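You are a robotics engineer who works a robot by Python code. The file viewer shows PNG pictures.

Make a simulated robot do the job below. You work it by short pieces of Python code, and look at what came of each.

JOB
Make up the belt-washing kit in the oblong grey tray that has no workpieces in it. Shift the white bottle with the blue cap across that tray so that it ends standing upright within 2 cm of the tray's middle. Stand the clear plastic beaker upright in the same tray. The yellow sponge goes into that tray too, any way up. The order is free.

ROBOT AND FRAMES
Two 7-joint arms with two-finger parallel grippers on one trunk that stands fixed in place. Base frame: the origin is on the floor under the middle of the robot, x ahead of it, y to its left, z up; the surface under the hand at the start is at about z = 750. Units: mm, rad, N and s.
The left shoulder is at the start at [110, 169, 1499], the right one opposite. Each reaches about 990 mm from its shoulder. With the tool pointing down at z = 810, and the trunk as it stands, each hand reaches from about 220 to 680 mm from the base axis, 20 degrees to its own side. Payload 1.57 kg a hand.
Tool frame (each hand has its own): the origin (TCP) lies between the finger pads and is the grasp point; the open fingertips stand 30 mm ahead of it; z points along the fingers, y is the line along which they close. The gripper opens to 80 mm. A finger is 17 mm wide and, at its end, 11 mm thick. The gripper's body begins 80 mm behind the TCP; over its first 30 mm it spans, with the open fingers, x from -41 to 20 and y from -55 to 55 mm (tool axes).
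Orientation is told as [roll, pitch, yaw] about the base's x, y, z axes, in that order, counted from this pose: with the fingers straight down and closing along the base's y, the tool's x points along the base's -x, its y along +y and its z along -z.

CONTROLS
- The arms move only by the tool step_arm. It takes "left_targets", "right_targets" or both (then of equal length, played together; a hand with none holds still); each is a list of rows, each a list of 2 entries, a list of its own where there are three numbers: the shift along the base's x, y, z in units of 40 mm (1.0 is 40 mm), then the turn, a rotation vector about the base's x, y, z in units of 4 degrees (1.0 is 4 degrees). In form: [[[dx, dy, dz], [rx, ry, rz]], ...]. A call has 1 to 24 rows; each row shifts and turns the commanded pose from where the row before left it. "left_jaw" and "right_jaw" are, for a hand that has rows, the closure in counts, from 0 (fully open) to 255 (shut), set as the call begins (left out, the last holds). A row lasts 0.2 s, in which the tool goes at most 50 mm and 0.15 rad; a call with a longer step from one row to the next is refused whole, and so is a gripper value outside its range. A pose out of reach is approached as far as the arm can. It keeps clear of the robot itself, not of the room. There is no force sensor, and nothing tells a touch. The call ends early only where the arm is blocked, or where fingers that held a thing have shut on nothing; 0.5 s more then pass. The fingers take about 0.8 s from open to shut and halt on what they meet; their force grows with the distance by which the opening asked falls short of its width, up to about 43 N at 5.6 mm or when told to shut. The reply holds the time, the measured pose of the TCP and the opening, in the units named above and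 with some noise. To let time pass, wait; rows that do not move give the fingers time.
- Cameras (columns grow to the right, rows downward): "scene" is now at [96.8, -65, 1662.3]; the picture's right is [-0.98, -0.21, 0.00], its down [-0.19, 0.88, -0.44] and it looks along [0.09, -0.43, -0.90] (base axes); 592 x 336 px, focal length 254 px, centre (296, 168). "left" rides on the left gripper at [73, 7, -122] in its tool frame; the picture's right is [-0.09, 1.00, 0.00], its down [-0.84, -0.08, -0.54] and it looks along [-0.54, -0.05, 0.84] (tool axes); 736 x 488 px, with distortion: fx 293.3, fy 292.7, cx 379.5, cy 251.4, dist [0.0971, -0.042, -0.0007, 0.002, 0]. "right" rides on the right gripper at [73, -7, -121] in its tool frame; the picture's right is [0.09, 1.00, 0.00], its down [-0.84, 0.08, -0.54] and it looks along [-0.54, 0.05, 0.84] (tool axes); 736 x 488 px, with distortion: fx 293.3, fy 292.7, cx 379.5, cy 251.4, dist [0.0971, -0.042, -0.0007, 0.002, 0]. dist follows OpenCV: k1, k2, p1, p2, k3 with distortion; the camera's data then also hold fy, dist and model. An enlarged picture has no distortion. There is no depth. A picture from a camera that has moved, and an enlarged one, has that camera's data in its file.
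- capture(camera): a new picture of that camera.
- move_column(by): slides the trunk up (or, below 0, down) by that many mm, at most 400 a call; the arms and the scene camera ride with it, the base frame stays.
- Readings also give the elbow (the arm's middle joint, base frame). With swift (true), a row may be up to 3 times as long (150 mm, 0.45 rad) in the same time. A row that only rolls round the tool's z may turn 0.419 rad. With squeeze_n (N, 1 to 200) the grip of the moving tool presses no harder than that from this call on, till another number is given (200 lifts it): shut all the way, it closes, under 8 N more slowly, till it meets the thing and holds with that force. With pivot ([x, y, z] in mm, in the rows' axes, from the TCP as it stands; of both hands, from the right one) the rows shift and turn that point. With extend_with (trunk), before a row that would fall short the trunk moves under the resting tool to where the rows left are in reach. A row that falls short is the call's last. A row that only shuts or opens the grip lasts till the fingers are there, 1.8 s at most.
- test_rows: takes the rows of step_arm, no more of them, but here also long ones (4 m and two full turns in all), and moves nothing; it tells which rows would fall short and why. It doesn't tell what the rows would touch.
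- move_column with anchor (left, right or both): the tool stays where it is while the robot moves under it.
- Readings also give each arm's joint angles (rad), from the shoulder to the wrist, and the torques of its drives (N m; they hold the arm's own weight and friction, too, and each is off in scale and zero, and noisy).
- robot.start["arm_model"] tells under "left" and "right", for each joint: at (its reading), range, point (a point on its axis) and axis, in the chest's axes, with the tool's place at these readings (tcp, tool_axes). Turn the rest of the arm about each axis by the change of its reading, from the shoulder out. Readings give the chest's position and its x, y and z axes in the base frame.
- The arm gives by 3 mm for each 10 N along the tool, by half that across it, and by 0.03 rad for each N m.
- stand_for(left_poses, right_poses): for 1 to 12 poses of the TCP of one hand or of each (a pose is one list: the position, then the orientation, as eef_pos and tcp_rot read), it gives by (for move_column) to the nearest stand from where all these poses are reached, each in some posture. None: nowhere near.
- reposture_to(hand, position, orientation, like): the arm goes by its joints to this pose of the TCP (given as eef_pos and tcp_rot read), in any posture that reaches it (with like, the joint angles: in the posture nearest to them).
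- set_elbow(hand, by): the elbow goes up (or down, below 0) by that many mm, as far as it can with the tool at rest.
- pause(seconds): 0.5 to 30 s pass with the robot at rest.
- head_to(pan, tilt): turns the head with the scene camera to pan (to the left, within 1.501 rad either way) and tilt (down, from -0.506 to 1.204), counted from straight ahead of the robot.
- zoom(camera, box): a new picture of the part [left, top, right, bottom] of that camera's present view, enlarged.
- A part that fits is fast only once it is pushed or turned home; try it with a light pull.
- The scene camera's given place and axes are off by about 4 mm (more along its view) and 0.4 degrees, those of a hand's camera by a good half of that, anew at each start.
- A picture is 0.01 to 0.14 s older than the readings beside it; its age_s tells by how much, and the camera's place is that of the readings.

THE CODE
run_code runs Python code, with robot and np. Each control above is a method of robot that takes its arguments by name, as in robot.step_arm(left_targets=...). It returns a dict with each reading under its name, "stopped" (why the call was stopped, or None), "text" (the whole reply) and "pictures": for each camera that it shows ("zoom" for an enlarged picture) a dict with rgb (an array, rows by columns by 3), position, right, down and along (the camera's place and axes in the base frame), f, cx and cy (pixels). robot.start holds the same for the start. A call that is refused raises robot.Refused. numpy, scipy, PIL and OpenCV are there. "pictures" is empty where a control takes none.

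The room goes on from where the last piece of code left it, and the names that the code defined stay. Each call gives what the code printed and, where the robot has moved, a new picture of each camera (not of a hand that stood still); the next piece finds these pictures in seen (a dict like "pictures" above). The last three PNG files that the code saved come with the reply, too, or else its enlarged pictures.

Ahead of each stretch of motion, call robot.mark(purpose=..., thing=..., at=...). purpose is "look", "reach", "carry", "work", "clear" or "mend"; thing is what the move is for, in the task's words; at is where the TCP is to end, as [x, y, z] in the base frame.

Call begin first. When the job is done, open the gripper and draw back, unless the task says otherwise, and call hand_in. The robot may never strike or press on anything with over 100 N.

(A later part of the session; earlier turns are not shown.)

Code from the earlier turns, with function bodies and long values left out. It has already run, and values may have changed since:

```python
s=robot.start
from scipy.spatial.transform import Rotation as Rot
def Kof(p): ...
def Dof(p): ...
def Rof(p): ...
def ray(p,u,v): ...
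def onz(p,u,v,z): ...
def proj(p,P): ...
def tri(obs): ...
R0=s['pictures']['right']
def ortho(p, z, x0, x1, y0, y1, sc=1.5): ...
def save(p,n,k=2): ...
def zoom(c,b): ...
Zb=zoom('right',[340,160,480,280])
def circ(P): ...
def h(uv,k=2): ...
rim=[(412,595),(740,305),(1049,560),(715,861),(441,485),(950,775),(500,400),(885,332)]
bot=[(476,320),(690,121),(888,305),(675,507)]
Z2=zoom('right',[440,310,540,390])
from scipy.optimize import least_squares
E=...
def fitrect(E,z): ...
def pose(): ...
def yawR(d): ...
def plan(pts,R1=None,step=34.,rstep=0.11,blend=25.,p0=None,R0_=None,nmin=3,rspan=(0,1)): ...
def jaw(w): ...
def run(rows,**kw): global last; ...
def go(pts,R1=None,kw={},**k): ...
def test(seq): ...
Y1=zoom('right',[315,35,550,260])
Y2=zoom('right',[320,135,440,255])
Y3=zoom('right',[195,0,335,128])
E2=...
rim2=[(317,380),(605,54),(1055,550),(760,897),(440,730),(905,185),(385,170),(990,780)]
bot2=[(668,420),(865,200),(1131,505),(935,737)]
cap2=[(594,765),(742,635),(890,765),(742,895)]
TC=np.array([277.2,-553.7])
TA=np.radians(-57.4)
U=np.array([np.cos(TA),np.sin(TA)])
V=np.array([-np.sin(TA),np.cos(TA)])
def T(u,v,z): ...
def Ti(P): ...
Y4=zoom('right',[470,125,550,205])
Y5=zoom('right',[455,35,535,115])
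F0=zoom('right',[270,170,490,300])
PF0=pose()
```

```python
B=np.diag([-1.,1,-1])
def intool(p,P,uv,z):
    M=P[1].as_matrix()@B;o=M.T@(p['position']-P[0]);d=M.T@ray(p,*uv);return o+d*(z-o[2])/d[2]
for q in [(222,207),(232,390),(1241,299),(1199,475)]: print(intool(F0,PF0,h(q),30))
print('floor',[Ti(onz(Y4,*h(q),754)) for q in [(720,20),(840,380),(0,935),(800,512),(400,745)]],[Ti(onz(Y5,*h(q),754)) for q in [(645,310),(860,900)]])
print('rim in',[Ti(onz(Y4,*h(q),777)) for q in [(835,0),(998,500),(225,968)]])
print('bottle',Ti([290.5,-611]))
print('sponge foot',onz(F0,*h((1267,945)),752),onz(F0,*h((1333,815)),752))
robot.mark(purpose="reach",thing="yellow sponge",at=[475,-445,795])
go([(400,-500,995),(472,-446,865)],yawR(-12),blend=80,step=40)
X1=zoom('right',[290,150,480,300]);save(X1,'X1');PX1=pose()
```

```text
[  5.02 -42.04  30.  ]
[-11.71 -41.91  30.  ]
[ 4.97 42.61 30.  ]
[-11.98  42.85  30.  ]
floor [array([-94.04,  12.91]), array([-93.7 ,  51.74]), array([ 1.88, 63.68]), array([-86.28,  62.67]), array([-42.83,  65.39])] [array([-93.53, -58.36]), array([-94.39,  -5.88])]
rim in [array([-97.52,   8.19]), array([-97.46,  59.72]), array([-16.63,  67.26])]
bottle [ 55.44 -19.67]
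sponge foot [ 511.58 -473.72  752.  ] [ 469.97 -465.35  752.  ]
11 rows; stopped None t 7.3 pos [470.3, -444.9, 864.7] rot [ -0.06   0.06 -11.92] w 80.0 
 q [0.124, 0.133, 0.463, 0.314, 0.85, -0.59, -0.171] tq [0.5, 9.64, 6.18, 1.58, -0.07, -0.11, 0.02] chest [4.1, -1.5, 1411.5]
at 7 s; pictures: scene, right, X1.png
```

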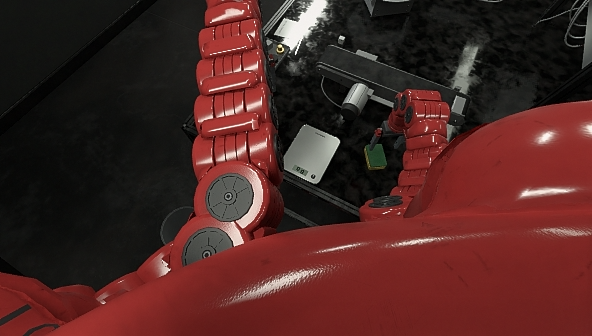

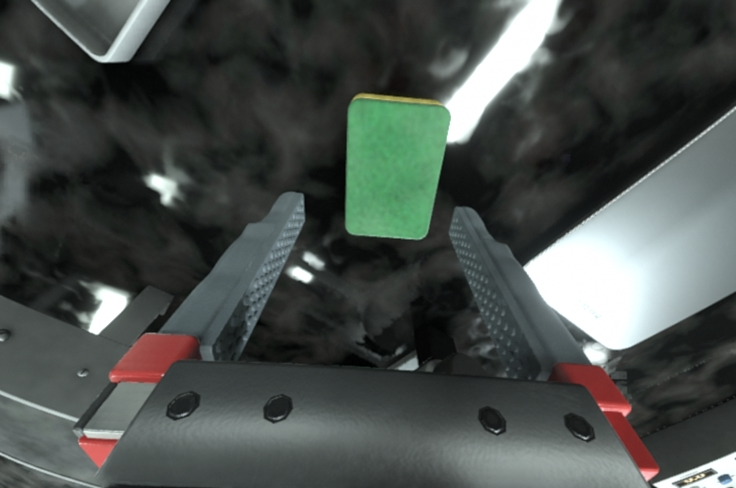

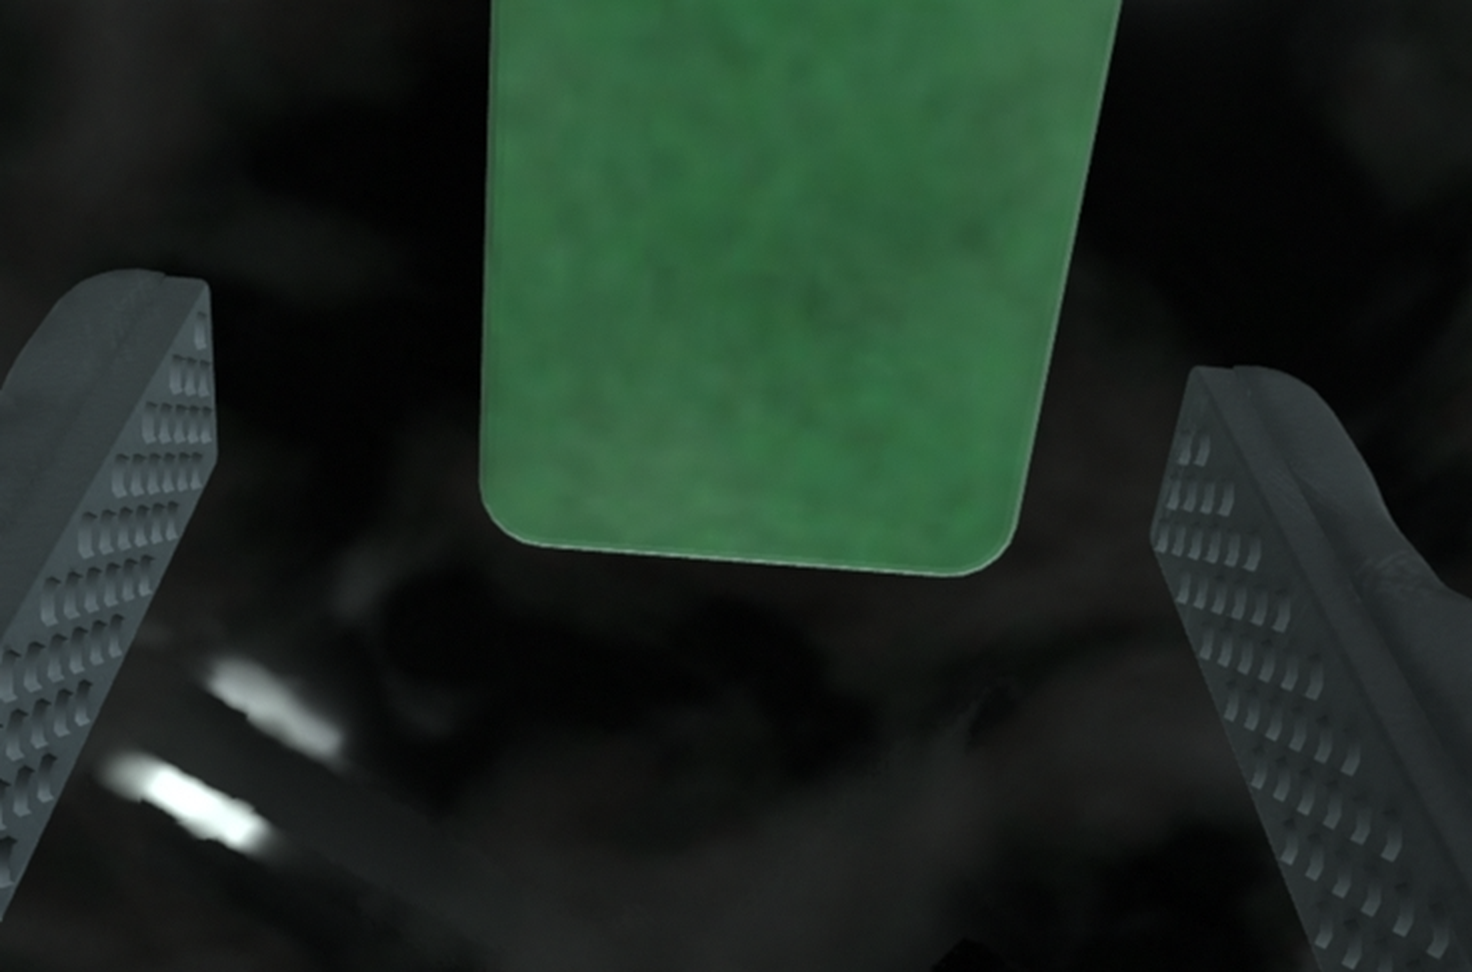

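```python
X2=zoom('right',[320,80,480,250]);save(X2,'X2')
X3=zoom('right',[20,0,200,90]);save(X3,'X3')
X4=zoom('scene',[350,110,430,180]);save(X4,'X4')
```

```text
at 7 s; pictures: X2.png, X3.png, X4.png
```

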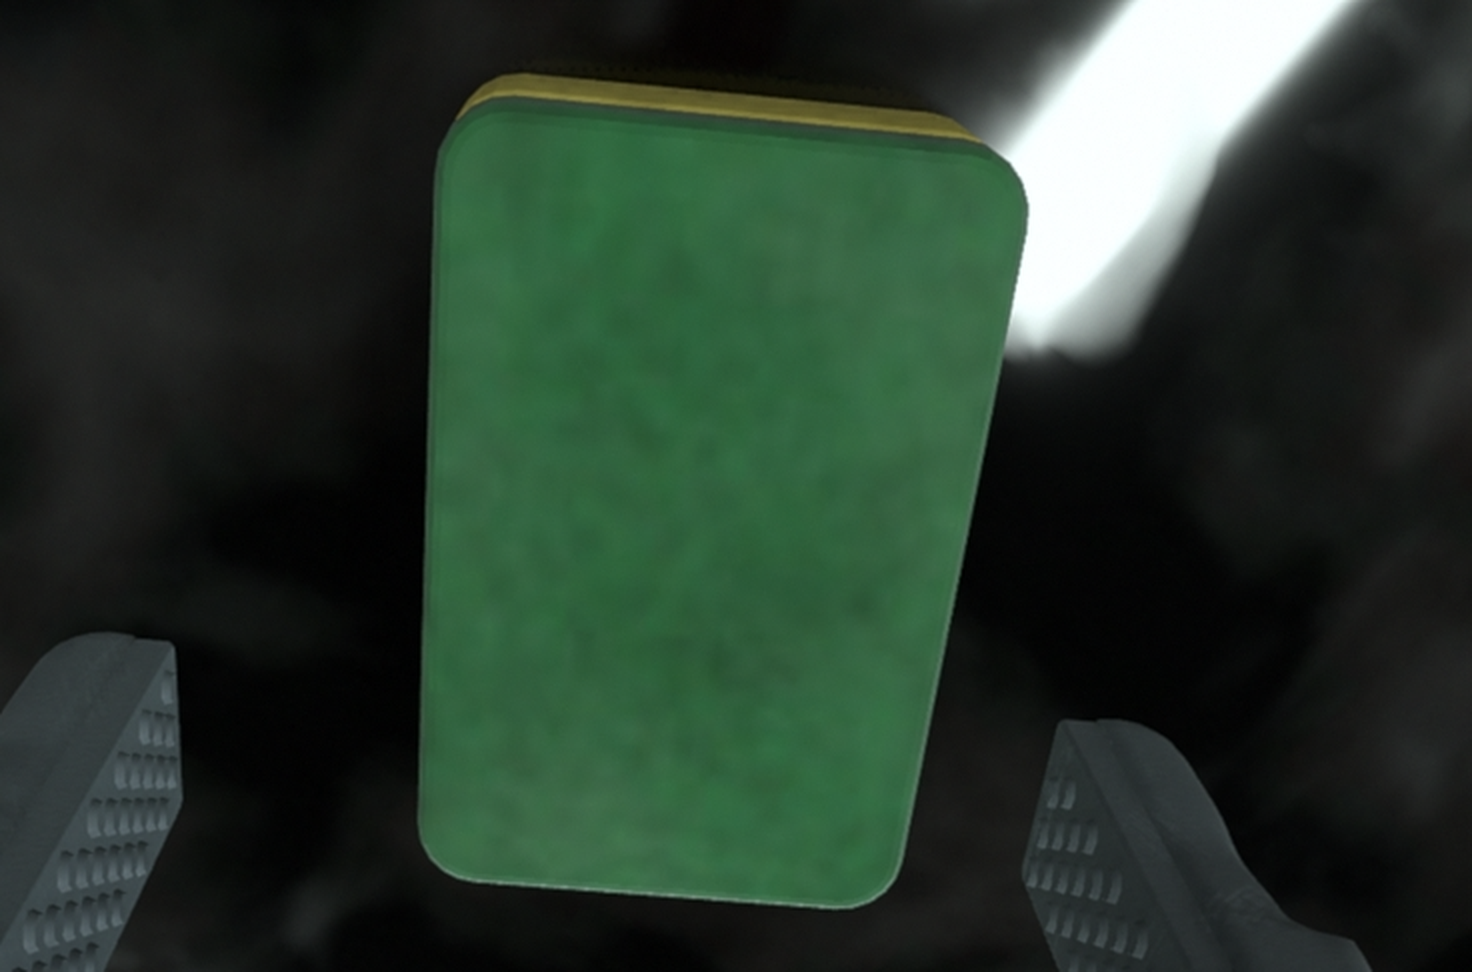

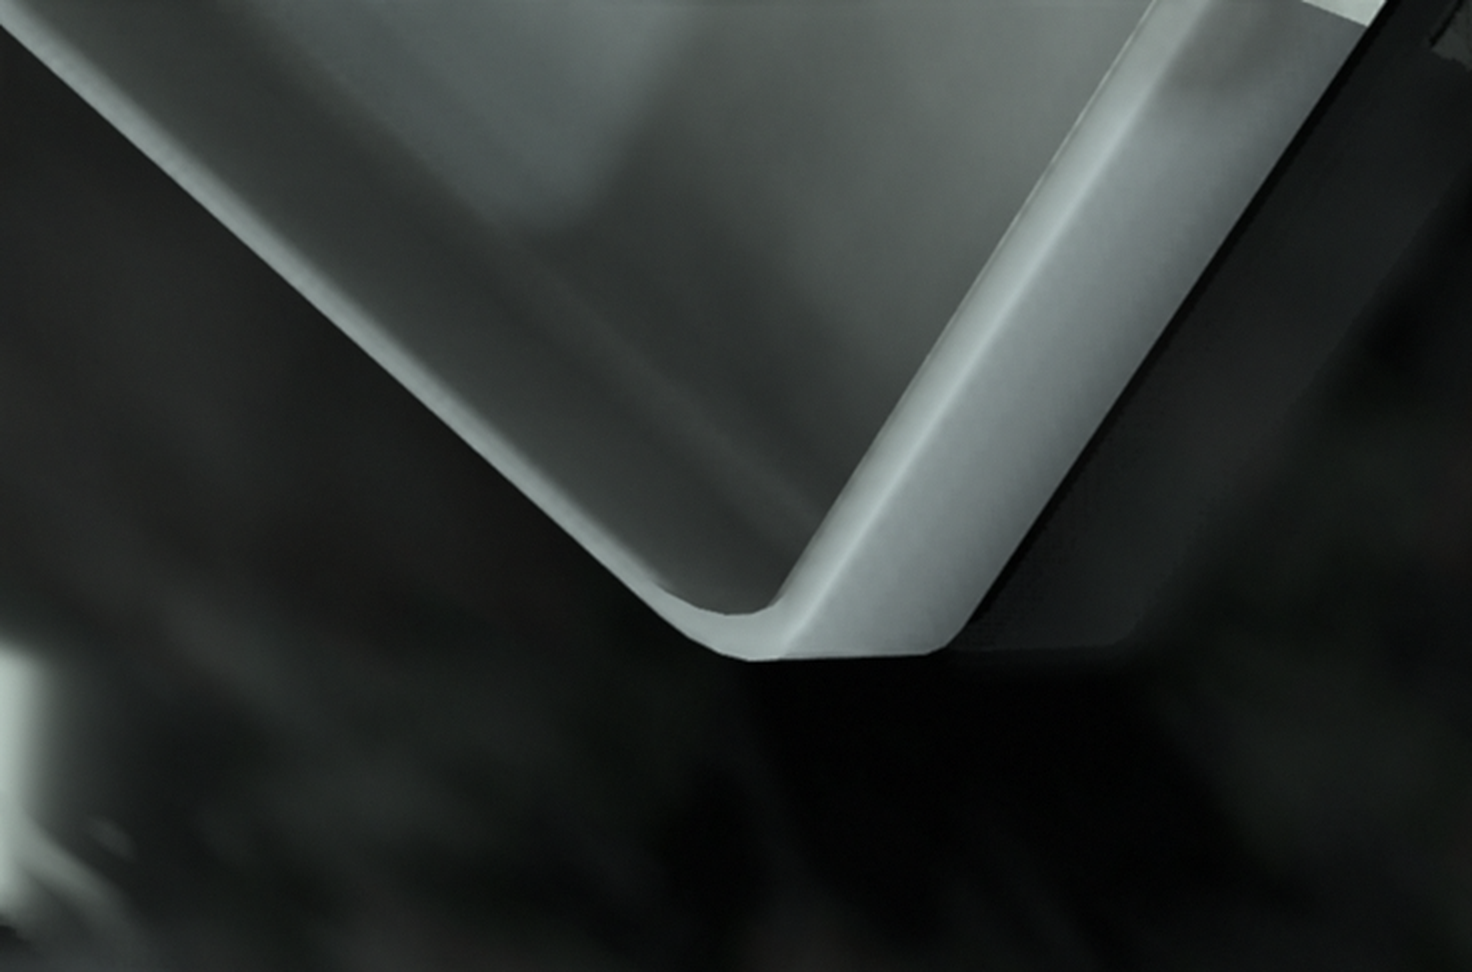

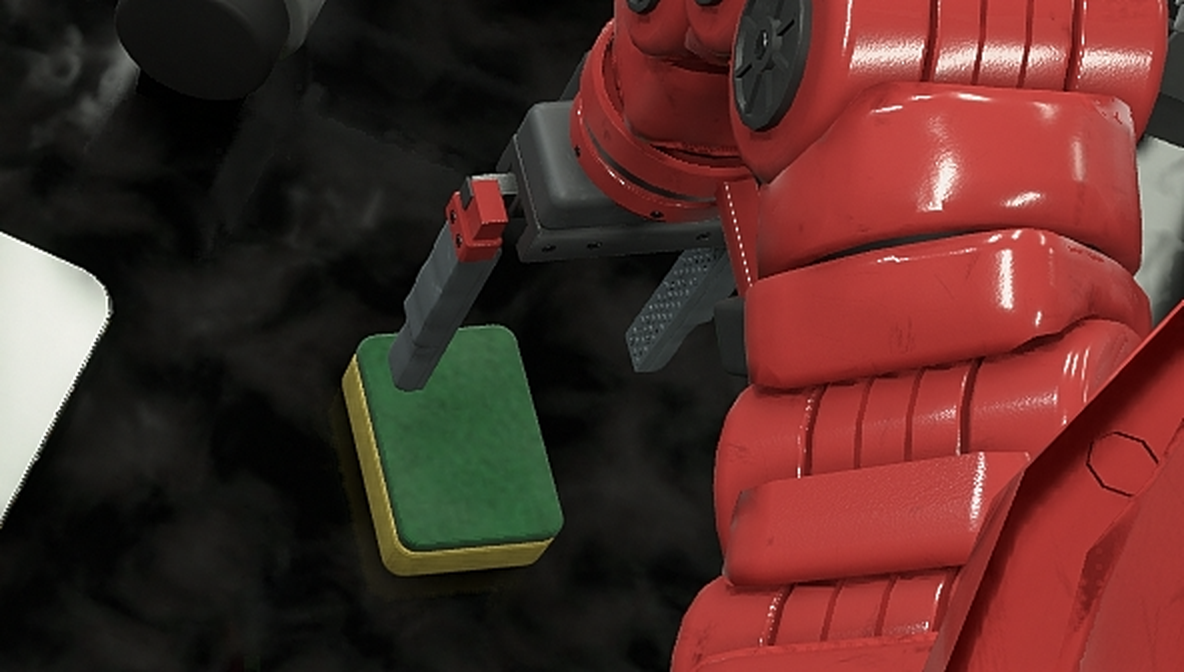

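```python
ES={'u-':[(X2,(510,108)),(X2,(960,153))],'u+':[(X2,(470,882)),(X2,(850,909))],'v-':[(X2,(436,180)),(X2,(419,820))],'v+':[(X2,(1027,230)),(X2,(905,860))]}
def fitrect(E,z,x0=[275,-555,-1,100,68]):
    def res(x):
        c=x[:2];a=x[2];U=np.array([np.cos(a),np.sin(a)]);V=np.array([-np.sin(a),np.cos(a)]);o=[]
        for k,l in E.items():
            for p,q in l:
                P=onz(p,*h(q),z)[:2]-c
                o.append((P@U if k[0]=='u' else P@V)*(1 if k[1]=='+' else -1)-(x[3] if k[0]=='u' else x[4]))
        return o
    f=least_squares(res,x0);return f.x,np.abs(f.fun).max()
for z in (774,777,780,783,786):
    x,e=fitrect(ES,z,[475,-445,-.2,48,32]);a=x[2];Vs=np.array([-np.sin(a),np.cos(a)])
    print(z,x,np.degrees(a),e,'F0 top edge v',[(onz(F0,*h(q),z)[:2]-x[:2])@Vs for q in [(1366,905),(1337,968)]])
x,e=fitrect(ES,780,[475,-445,-.2,48,32]);a=x[2];Vs=np.array([-np.sin(a),np.cos(a)])
for z in (748,752,756): print('foot',z,[(onz(F0,*h(q),z)[:2]-x[:2])@Vs for q in [(1270,935),(1333,815)]])
for z in (774,777,780): print('rim',z,[Ti(onz(X3,*h(q),z)) for q in [(10,32),(660,610),(800,625),(1180,35),(790,585)]])
for z in (748,751,754): print('foot',z,[Ti(onz(X3,*h(q),z)) for q in [(965,625),(1360,35)]])
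```

```text
774 [ 475.22 -436.32   -0.2    49.42   34.08] -11.473958016468801 0.15064304207417223 F0 top edge v [np.float64(-24.163301523415754), np.float64(-23.036055778468423)]
777 [ 474.18 -436.34   -0.2    48.73   33.61] -11.473958016680838 0.14852726914094205 F0 top edge v [np.float64(-25.768113938266012), np.float64(-24.650664651052267)]
780 [ 473.14 -436.35   -0.2    48.03   33.13] -11.473958017173736 0.14641149647145113 F0 top edge v [np.float64(-27.37292635302504), np.float64(-26.265273523450556)]
783 [ 472.1  -436.37   -0.2    47.34   32.65] -11.473958016458015 0.14429572285518333 F0 top edge v [np.float64(-28.97773876800958), np.float64(-27.879882396485648)]
786 [ 471.05 -436.38   -0.2    46.64   32.17] -11.473958016961273 0.1421799501337091 F0 top edge v [np.float64(-30.58255118283627), np.float64(-29.49449126895041)]
foot 748 [np.float64(-27.25044418799592), np.float64(-26.81499974945039)]
foot 752 [np.float64(-29.479521452923922), np.float64(-29.0487693035869)]
foot 756 [np.float64(-31.708598717852006), np.float64(-31.282538857723434)]
rim 774 [array([100.45,  16.44]), array([100.27,  61.08]), array([92.74, 68.53]), array([36.68, 68.76]), array([90.69, 66.77])]
rim 777 [array([98.6 , 18.55]), array([98.42, 62.57]), array([91.  , 69.91]), array([35.73, 70.14]), array([88.98, 68.18])]
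rim 780 [array([96.75, 20.66]), array([96.57, 64.06]), array([89.26, 71.29]), array([34.78, 71.52]), array([87.27, 69.59])]
foot 748 [array([96.51, 65.8 ]), array([33.91, 65.84])]
foot 751 [array([94.91, 67.07]), array([33.09, 67.1 ])]
foot 754 [array([93.31, 68.33]), array([32.28, 68.37])]
at 7 s; pictures: none, as the robot has not moved
```

```python
robot.mark(purpose="reach",thing="yellow sponge",at=[472.8,-436.4,792])
go([(472.8,-436.6,835),(472.8,-436.6,792)],yawR(-11.5),step=22)
W0=zoom('right',[270,130,490,340]);save(W0,'W0');PW0=pose()
W0s=zoom('scene',[350,110,430,180]);save(W0s,'W0s')
```

```text
6 rows; stopped None t 8.8 pos [473.3, -437.8, 791.8] rot [  0.06   0.06 -11.92] w 80.0 
 q [0.021, 0.143, 0.405, 0.227, 0.723, -0.503, -0.278] tq [0.22, 9.66, 6.67, 1.76, -0.05, -0.04, 0.03] chest [4.2, -1.4, 1411.5]
at 9 s; pictures: scene, right, W0.png, W0s.png
```

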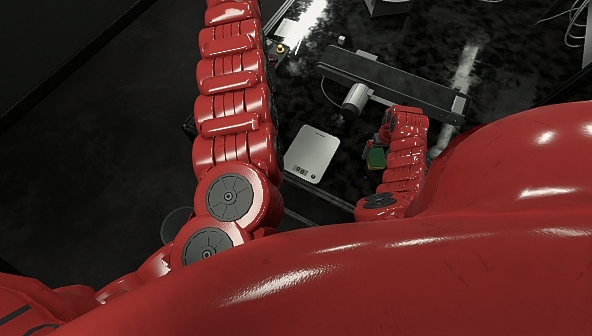

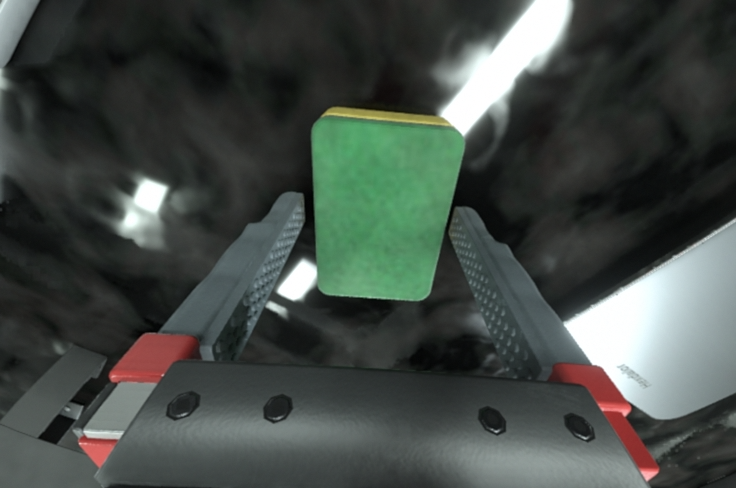

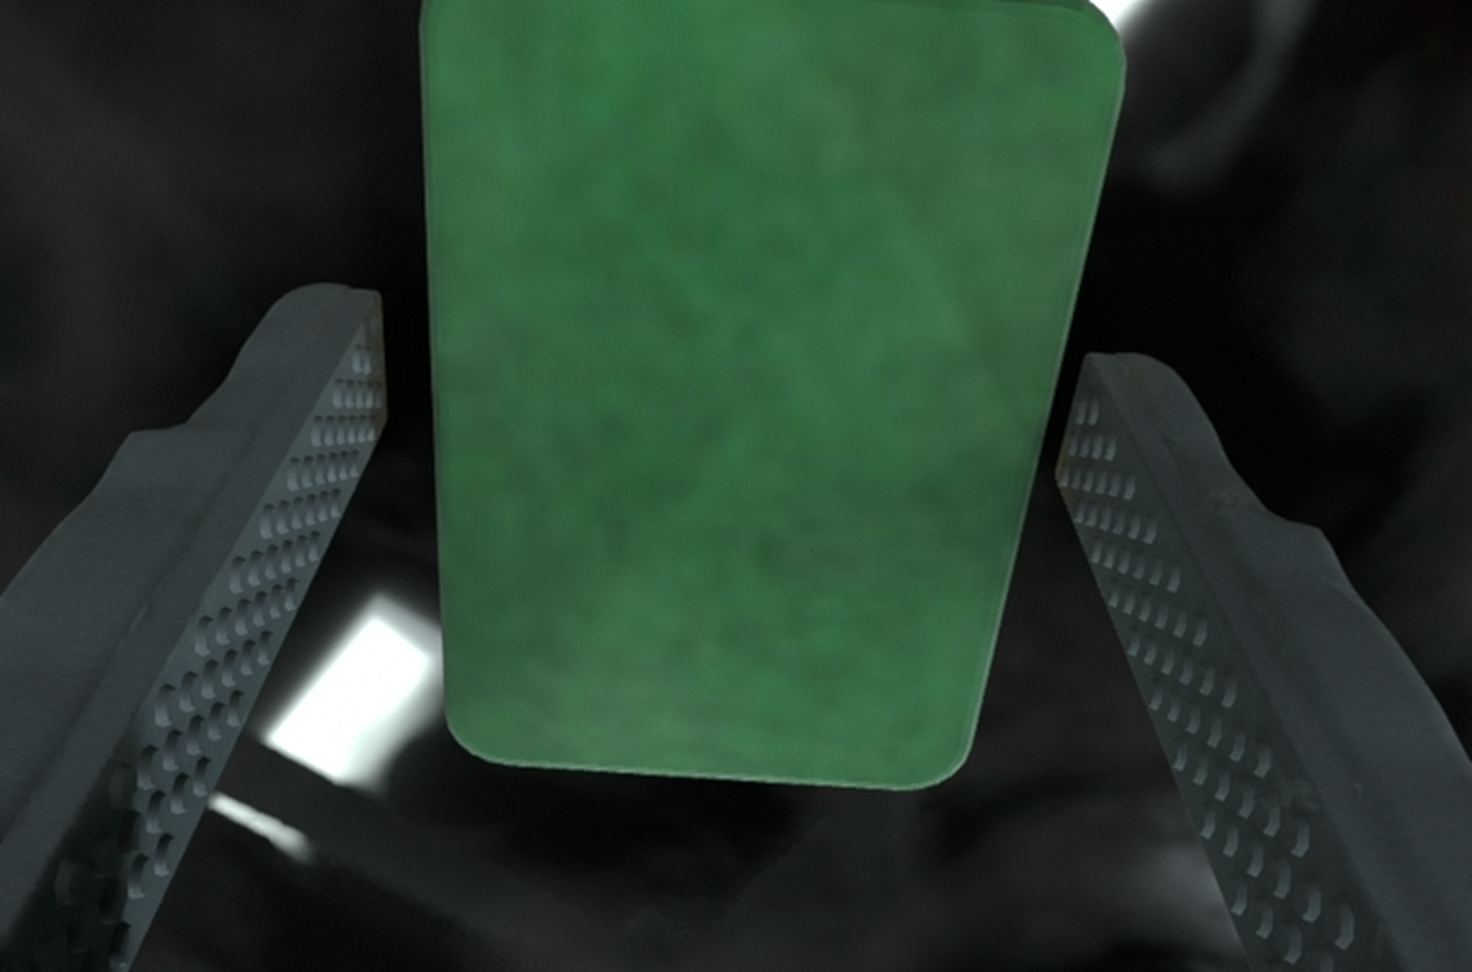

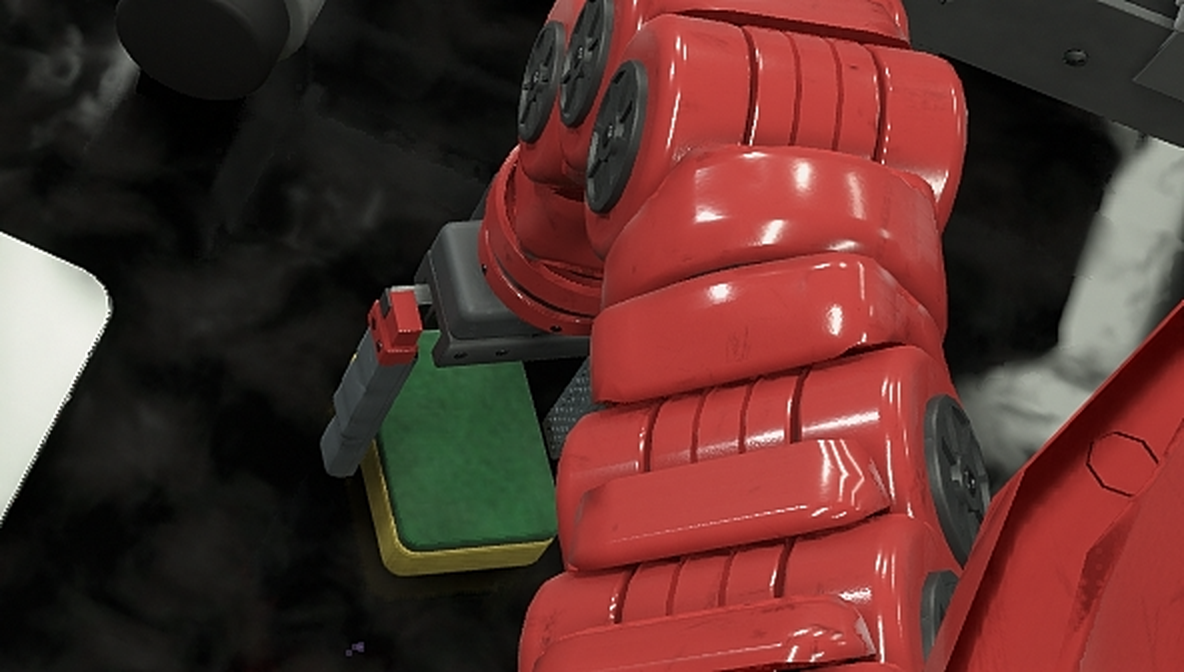

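```python
ES2={'u-':[(W0,(1050,10))],'u+':[(W0,(500,764)),(W0,(910,790))],'v-':[(W0,(420,40)),(W0,(446,710))],'v+':[(W0,(1125,85)),(W0,(972,745))]}
for z in (777,780,783,786):
    print(z,fitrect(ES,z,[475,-445,-.2,48,32])[0],fitrect(ES2,z,[475,-445,-.2,48,32])[0])
Z0=[[0,0,0],[0,0,0]]
robot.mark(purpose="reach",thing="yellow sponge",at=[473.3,-437.8,791.8])
run([Z0],right_jaw=255,squeeze_n=10)
W1=zoom('right',[270,100,490,310]);save(W1,'W1');PW1=pose()
W1s=zoom('scene',[350,110,430,180]);save(W1s,'W1s')
```

```text
777 [ 474.18 -436.34   -0.2    48.73   33.61] [ 474.83 -436.3    -0.2    49.59   34.34]
780 [ 473.14 -436.35   -0.2    48.03   33.13] [ 473.24 -436.13   -0.2    48.52   33.6 ]
783 [ 472.1  -436.37   -0.2    47.34   32.65] [ 471.65 -435.96   -0.2    47.45   32.86]
786 [ 471.05 -436.38   -0.2    46.64   32.17] [ 470.07 -435.78   -0.2    46.37   32.11]
1 rows; stopped None t 12.3 pos [475.4, -437.5, 793.7] rot [  0.29   0.   -11.63] w 43.4 
 q [-0.051, 0.141, 0.438, 0.208, 0.785, -0.492, -0.295] tq [-0.49, 8.25, 6.36, 1.89, -0.19, -0.02, 0.03] chest [4.1, -1.3, 1411.5]
at 12 s; pictures: scene, right, W1.png, W1s.png
```

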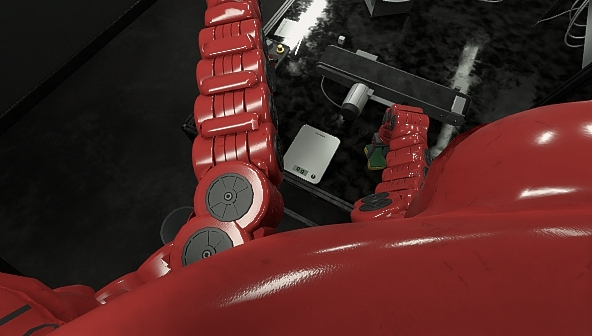

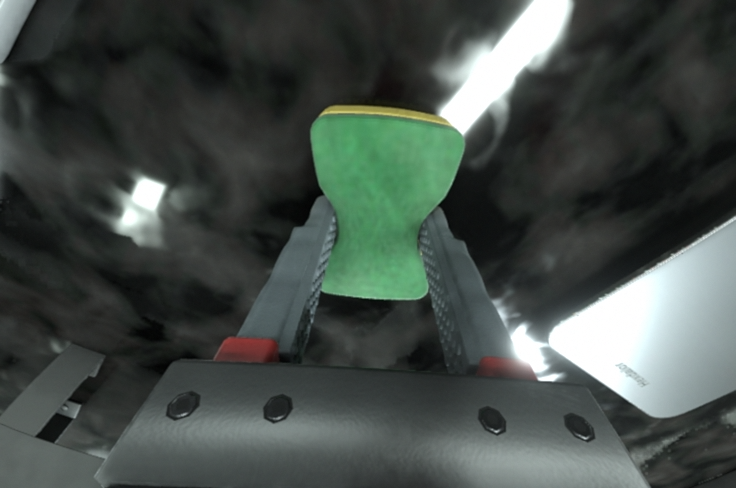

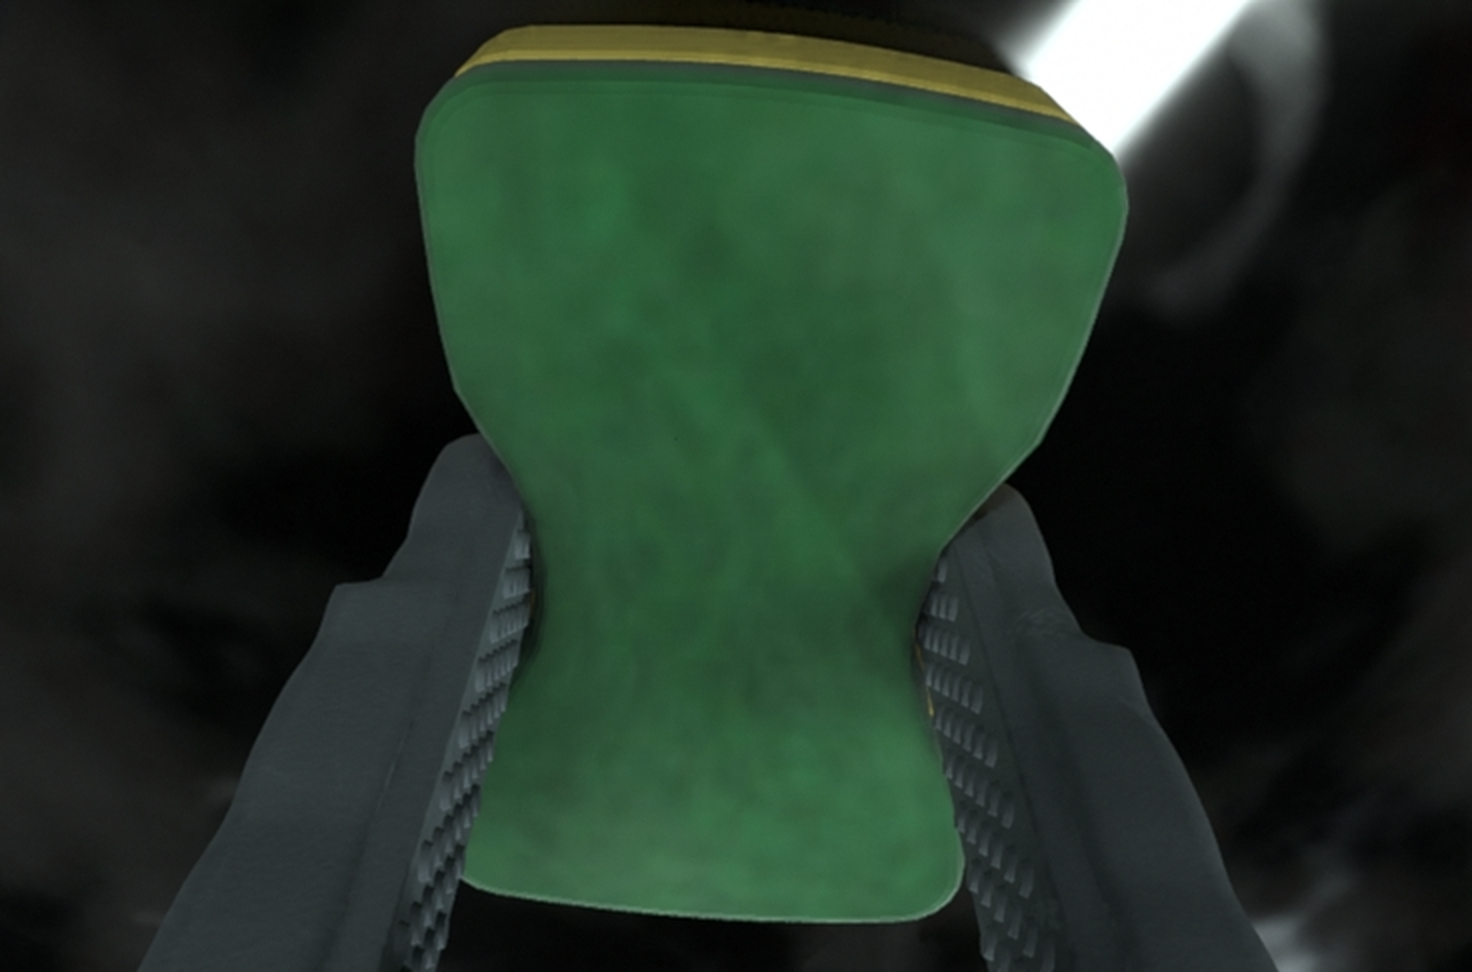

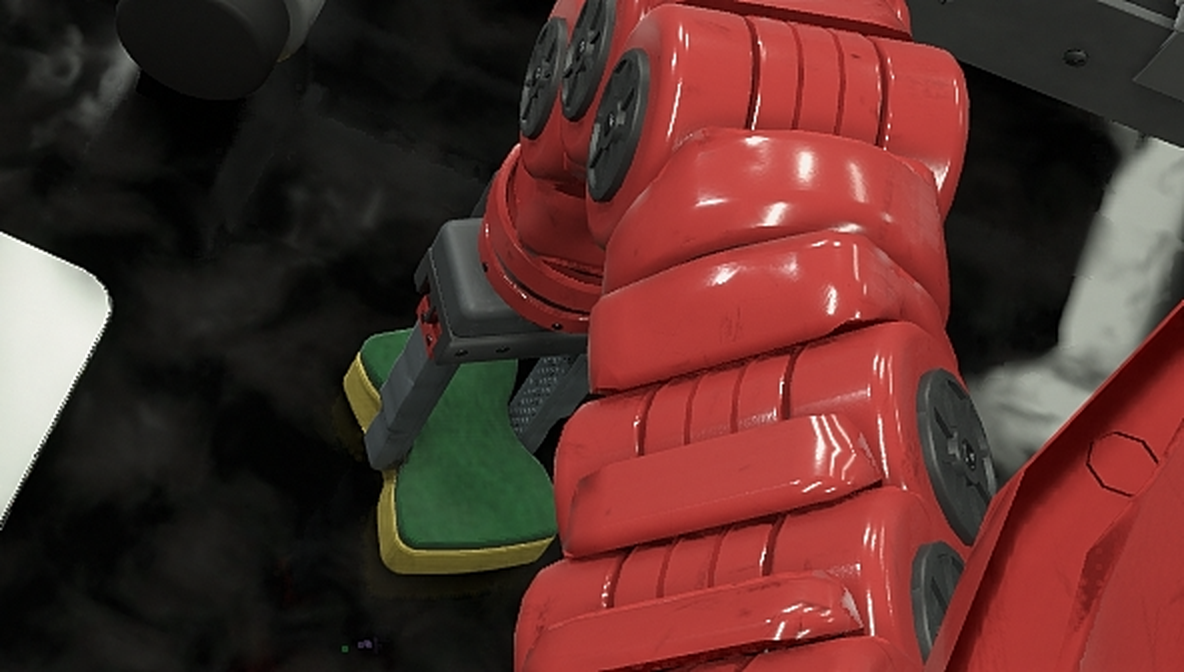

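```python
for z in (-10,-5,0,5,10):
    a=[intool(W0,PW0,h(q),z) for q in [(128,433),(1320,527)]];b=[intool(W1,PW1,h(q),z) for q in [(336,585),(1131,651)]]
    print(z,a,b,(a[1][1]-a[0][1])-(b[1][1]-b[0][1]))
for z in (22,25,28): print(z,[intool(W0,PW0,h(q),z) for q in [(330,284),(378,293),(1088,355),(1135,353)]])
V3=np.r_[V,0];U3=np.r_[U,0]
Rs=Rot.from_rotvec(V3*np.radians(5))*yawR(32.6)
print('up axis leans along u:',Rs.apply([0,0,1])@U3)
robot.mark(purpose="carry",thing="yellow sponge",at=T(-59,0,800).tolist())
go([(470,-440,850),T(-58,8,850),T(-58,0,832)],Rs,blend=40,step=36,rspan=(0.08,0.92))
A1=zoom('right',[200,40,560,340]);save(A1,'A1');PA1=pose()
```

```text
-10 [array([  8.28, -56.15, -10.  ]), array([  8.77,  57.41, -10.  ])] [array([  9.43, -38.01, -10.  ]), array([  9.22,  36.76, -10.  ])] 38.78165517694255
-5 [array([  5.47, -58.37,  -5.  ]), array([ 5.98, 60.17, -5.  ])] [array([  6.61, -39.4 ,  -5.  ]), array([ 6.39, 38.7 , -5.  ])] 40.45161106504739
0 [array([  2.65, -60.6 ,  -0.  ]), array([ 3.19, 62.94,  0.  ])] [array([  3.79, -40.78,   0.  ]), array([ 3.56, 40.64,  0.  ])] 42.12156695315224
5 [array([ -0.16, -62.83,   5.  ]), array([ 0.39, 65.71,  5.  ])] [array([  0.97, -42.17,   5.  ]), array([ 0.73, 42.57,  5.  ])] 43.79152284125706
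10 [array([ -2.98, -65.05,  10.  ]), array([-2.4 , 68.47, 10.  ])] [array([ -1.85, -43.55,  10.  ]), array([-2.1 , 44.51, 10.  ])] 45.4614787293619
22 [array([ 11.4 , -45.24,  22.  ]), array([ 10.84, -39.95,  22.  ]), array([10.93, 41.05, 22.  ]), array([11.69, 46.37, 22.  ])]
25 [array([ 10.15, -46.06,  25.  ]), array([  9.57, -40.66,  25.  ]), array([ 9.67, 42.01, 25.  ]), array([10.44, 47.44, 25.  ])]
28 [array([  8.89, -46.88,  28.  ]), array([  8.3 , -41.37,  28.  ]), array([ 8.4 , 42.96, 28.  ]), array([ 9.19, 48.5 , 28.  ])]
up axis leans along u: 0.08715574274765817
11 rows; stopped None t 15.0 pos [245.1, -504.1, 831.3] rot [ 4.81  0.06 32.43] w 43.3 
 q [0.682, 0.035, 0.517, 0.386, 1.054, -0.579, -1.271] tq [-0.26, 7.97, 6.04, 1.55, -0.14, -0.23, 0.03] chest [3.4, -2.0, 1413.9]
at 15 s; pictures: scene, right, A1.png
```

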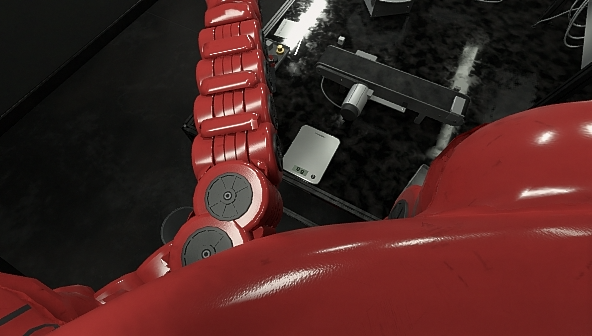

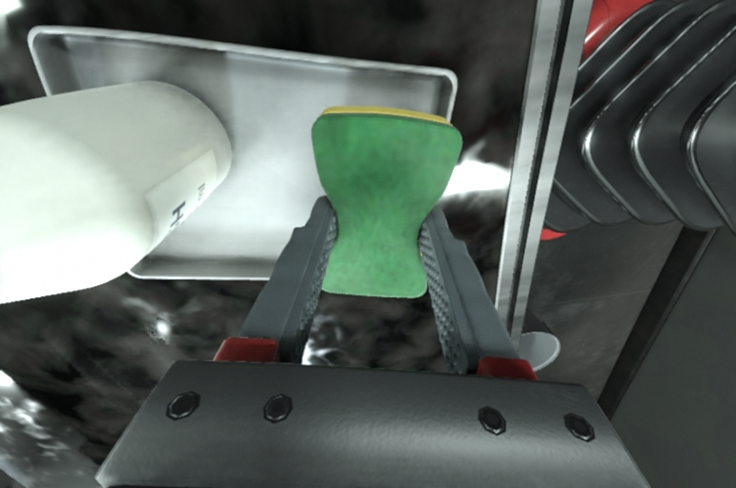

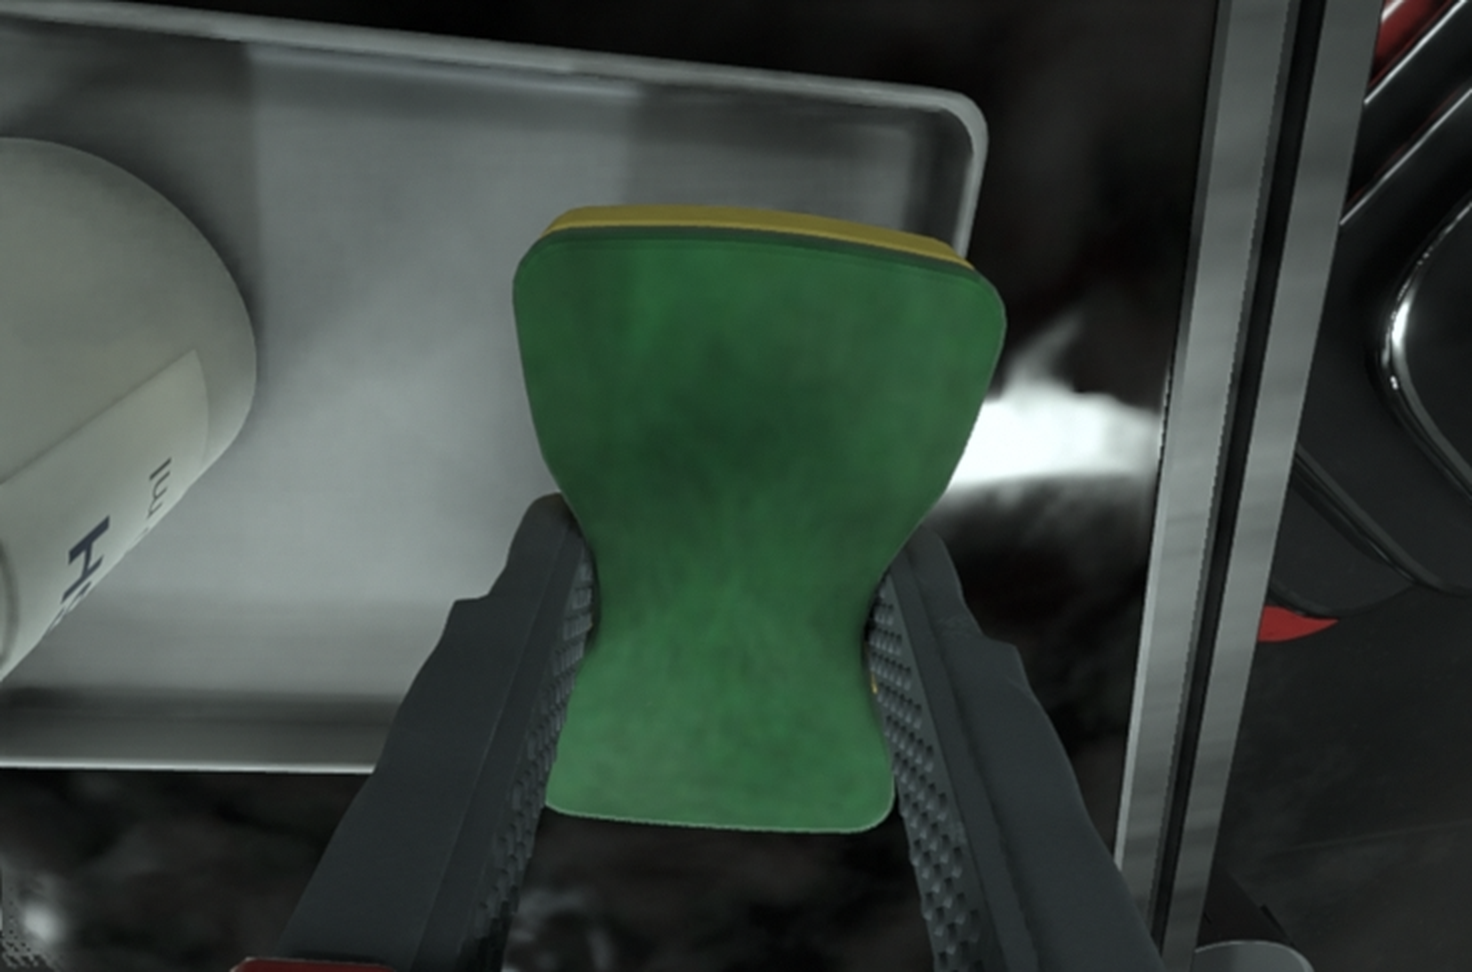

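```python
M0=Rot.from_euler('xyz',s['right_tcp_rot']).as_matrix()@B
CR=M0.T@Rof(R0);CP=M0.T@(R0['position']-np.array(s['right_eef_pos']))
def toolof(p):
    M=Rof(p)@np.linalg.inv(CR);return p['position']-M@CP,Rot.from_matrix(M@B)
print(CP)
for n,p,P in (('F0',F0,PF0),('W0',W0,PW0),('W1',W1,PW1),('A1',A1,PA1)):
    t=toolof(p);print(n,t[0],P[0],t[1].as_euler('xyz',degrees=True),P[1].as_euler('xyz',degrees=True))
for z in (774,777,780): print(z,[Ti(onz(A1,*h(q),z)) for q in [(60,2),(945,92),(988,140),(968,250),(5,768),(370,773)]])
tA=toolof(A1);MA=tA[1].as_matrix()@B
for q in [(514,290),(1005,325),(893,800),(750,232),(720,828)]:
    a=intool(A1,tA,h(q),11);top=tA[0]+MA@a;b=tA[0]+MA@(a+[0,0,31]);print(a,Ti(top),top[2],Ti(b),b[2])
print(Ti(tA[0]))
rr=robot.zoom(camera='right',box=[10,10,250,300]);print(rr.keys());A2=rr['pictures']['zoom'];save(A2,'A2')
```

```text
[  71.43   -5.54 -122.46]
F0 [ 247.04 -614.39  996.72] [ 245.8 -613.5  995.8] [-0.24 -0.01 -3.69] [-0.11  0.   -3.78]
W0 [ 472.08 -437.76  792.87] [ 473.3 -437.8  791.8] [ -0.07   0.21 -11.91] [  0.06   0.06 -11.92]
W1 [ 473.61 -438.87  793.73] [ 475.4 -437.5  793.7] [  0.17   0.02 -11.76] [  0.29   0.   -11.63]
A1 [ 244.96 -507.17  831.36] [ 245.1 -504.1  831.3] [ 4.81  0.06 32.39] [ 4.81  0.06 32.43]
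774 [array([ 41.57, -70.35]), array([-90.28, -70.73]), array([-98.88, -64.68]), array([-99.28, -47.86]), array([89.86, 70.83]), array([13.78, 70.5 ])]
777 [array([ 40.19, -70.4 ]), array([-89.45, -70.78]), array([-97.91, -64.83]), array([-98.3 , -48.29]), array([87.66, 68.41]), array([12.86, 68.08])]
780 [array([ 38.8 , -70.45]), array([-88.63, -70.82]), array([-96.95, -64.98]), array([-97.32, -48.72]), array([85.47, 65.99]), array([11.94, 65.67])]
[ 42.6  -31.51  11.  ] [-26.25 -44.82] 817.7983888458557 [-28.85 -44.84] 786.9075408948148
[44.26 32.75 11.  ] [-90.29 -46.24] 823.1878884990394 [-92.89 -46.26] 792.2970405479984
[-37.08  32.67  11.  ] [-89.91  35.1 ] 823.0920550626929 [-92.51  35.08] 792.2012071116519
[52.31 -1.84 11.  ] [-55.85 -54.42] 820.2963810981971 [-58.45 -54.44] 789.4055331471561
[-46.42   2.77  11.  ] [-60.09  44.33] 820.575716708755 [-62.69  44.31] 789.684868757714
[-56.57  -2.09]
dict_keys(['stopped', 'text', '1.68 times; it has an f, cx and cy of its own', 'pictures'])
at 15 s; pictures: A2.png
```

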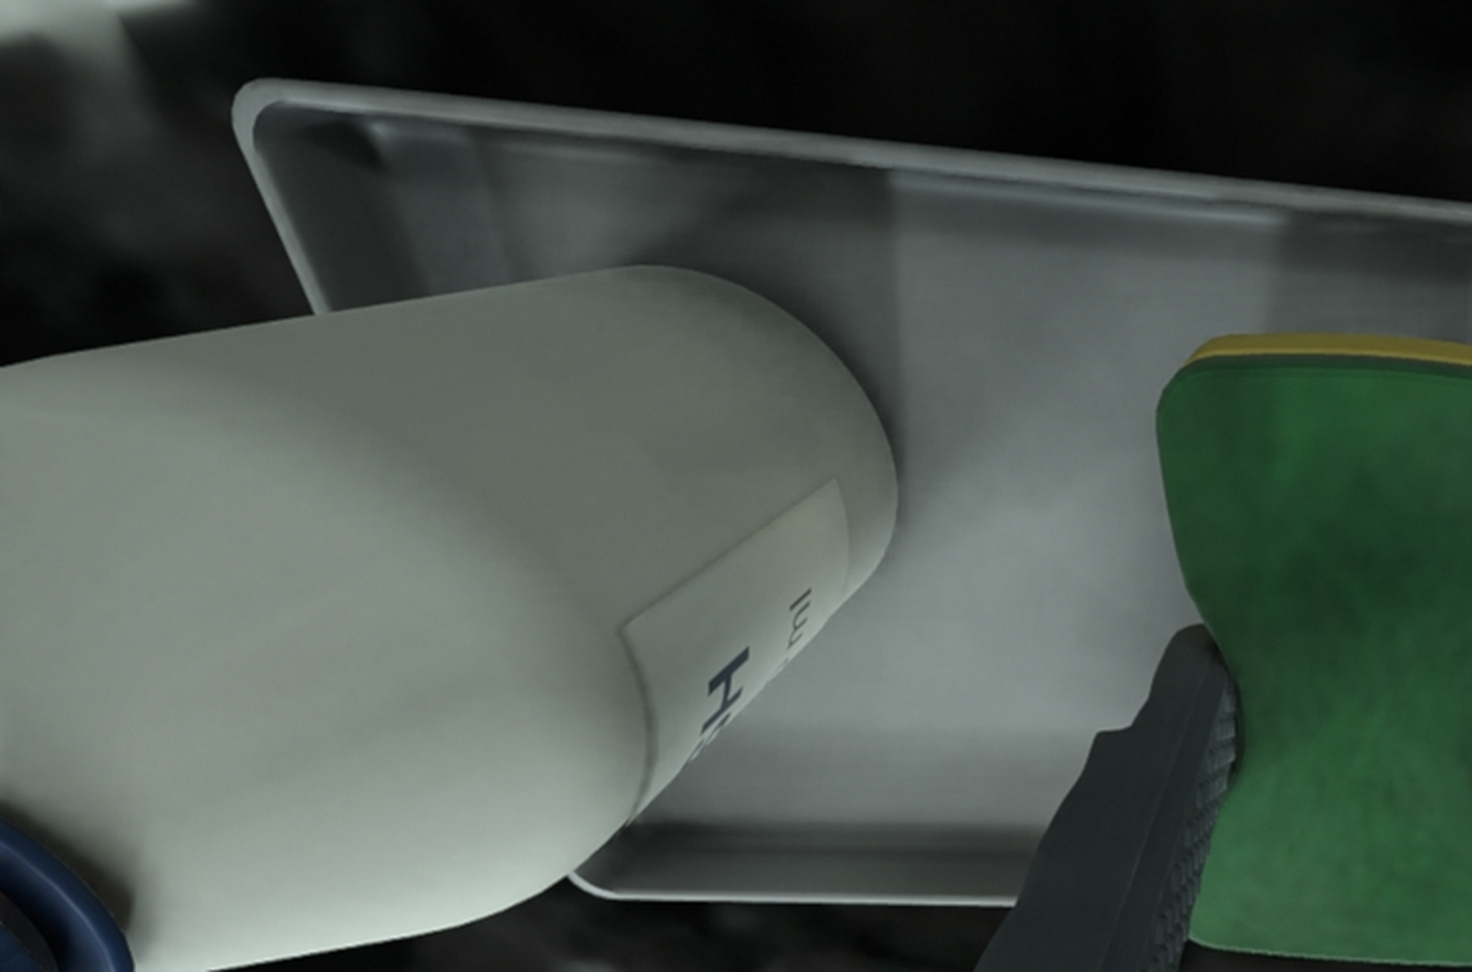

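```python
CP=np.array([73.,-7,-121])
E3={'v-':[(A1,(60,2)),(A1,(945,92)),(A2,(280,79))],'v+':[(A1,(5,768)),(A1,(370,773)),(A2,(620,899))],'u-':[(A1,(968,250)),(A1,(986,155))],'u+':[(A2,(237,140)),(A2,(315,312))]}
for z in (773,775,777): print(z,fitrect(E3,z),Ti(fitrect(E3,z)[0][:2]))
p,R=pose()
Rs=Rot.from_rotvec(V3*np.radians(7))*yawR(32.6)
tgt=p+[0,0,-30]
robot.mark(purpose="carry",thing="yellow sponge",at=tgt.tolist())
go([tgt],Rs,step=12)
A3=zoom('right',[290,50,540,320]);save(A3,'A3');tA=toolof(A3);print(tA[0],Ti(tA[0]),tA[1].as_euler('xyz',degrees=True))
```

```text
773 (array([ 278.72, -555.41,   -1.  ,  101.75,   71.03]), np.float64(0.3418011782273851)) [2.26 0.36]
775 (array([ 277.77, -555.45,   -1.  ,  100.62,   70.24]), np.float64(0.33800338792138973)) [ 1.78 -0.46]
777 (array([ 276.82, -555.48,   -1.  ,   99.48,   69.45]), np.float64(0.33420559705635355)) [ 1.29 -1.28]
4 rows; stopped None t 16.1 pos [245.2, -505.2, 801.1] rot [ 6.88 -0.34 32.77] w 43.3 
 q [0.592, 0.042, 0.487, 0.337, 0.995, -0.56, -1.349] tq [-0.25, 7.23, 6.53, 1.58, -0.08, -0.15, 0.02] chest [3.4, -2.0, 1413.9]
[ 247.45 -504.25  802.93] [-57.68   1.58] [ 6.87 -0.34 32.71]
at 16 s; pictures: scene, right, A3.png
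```

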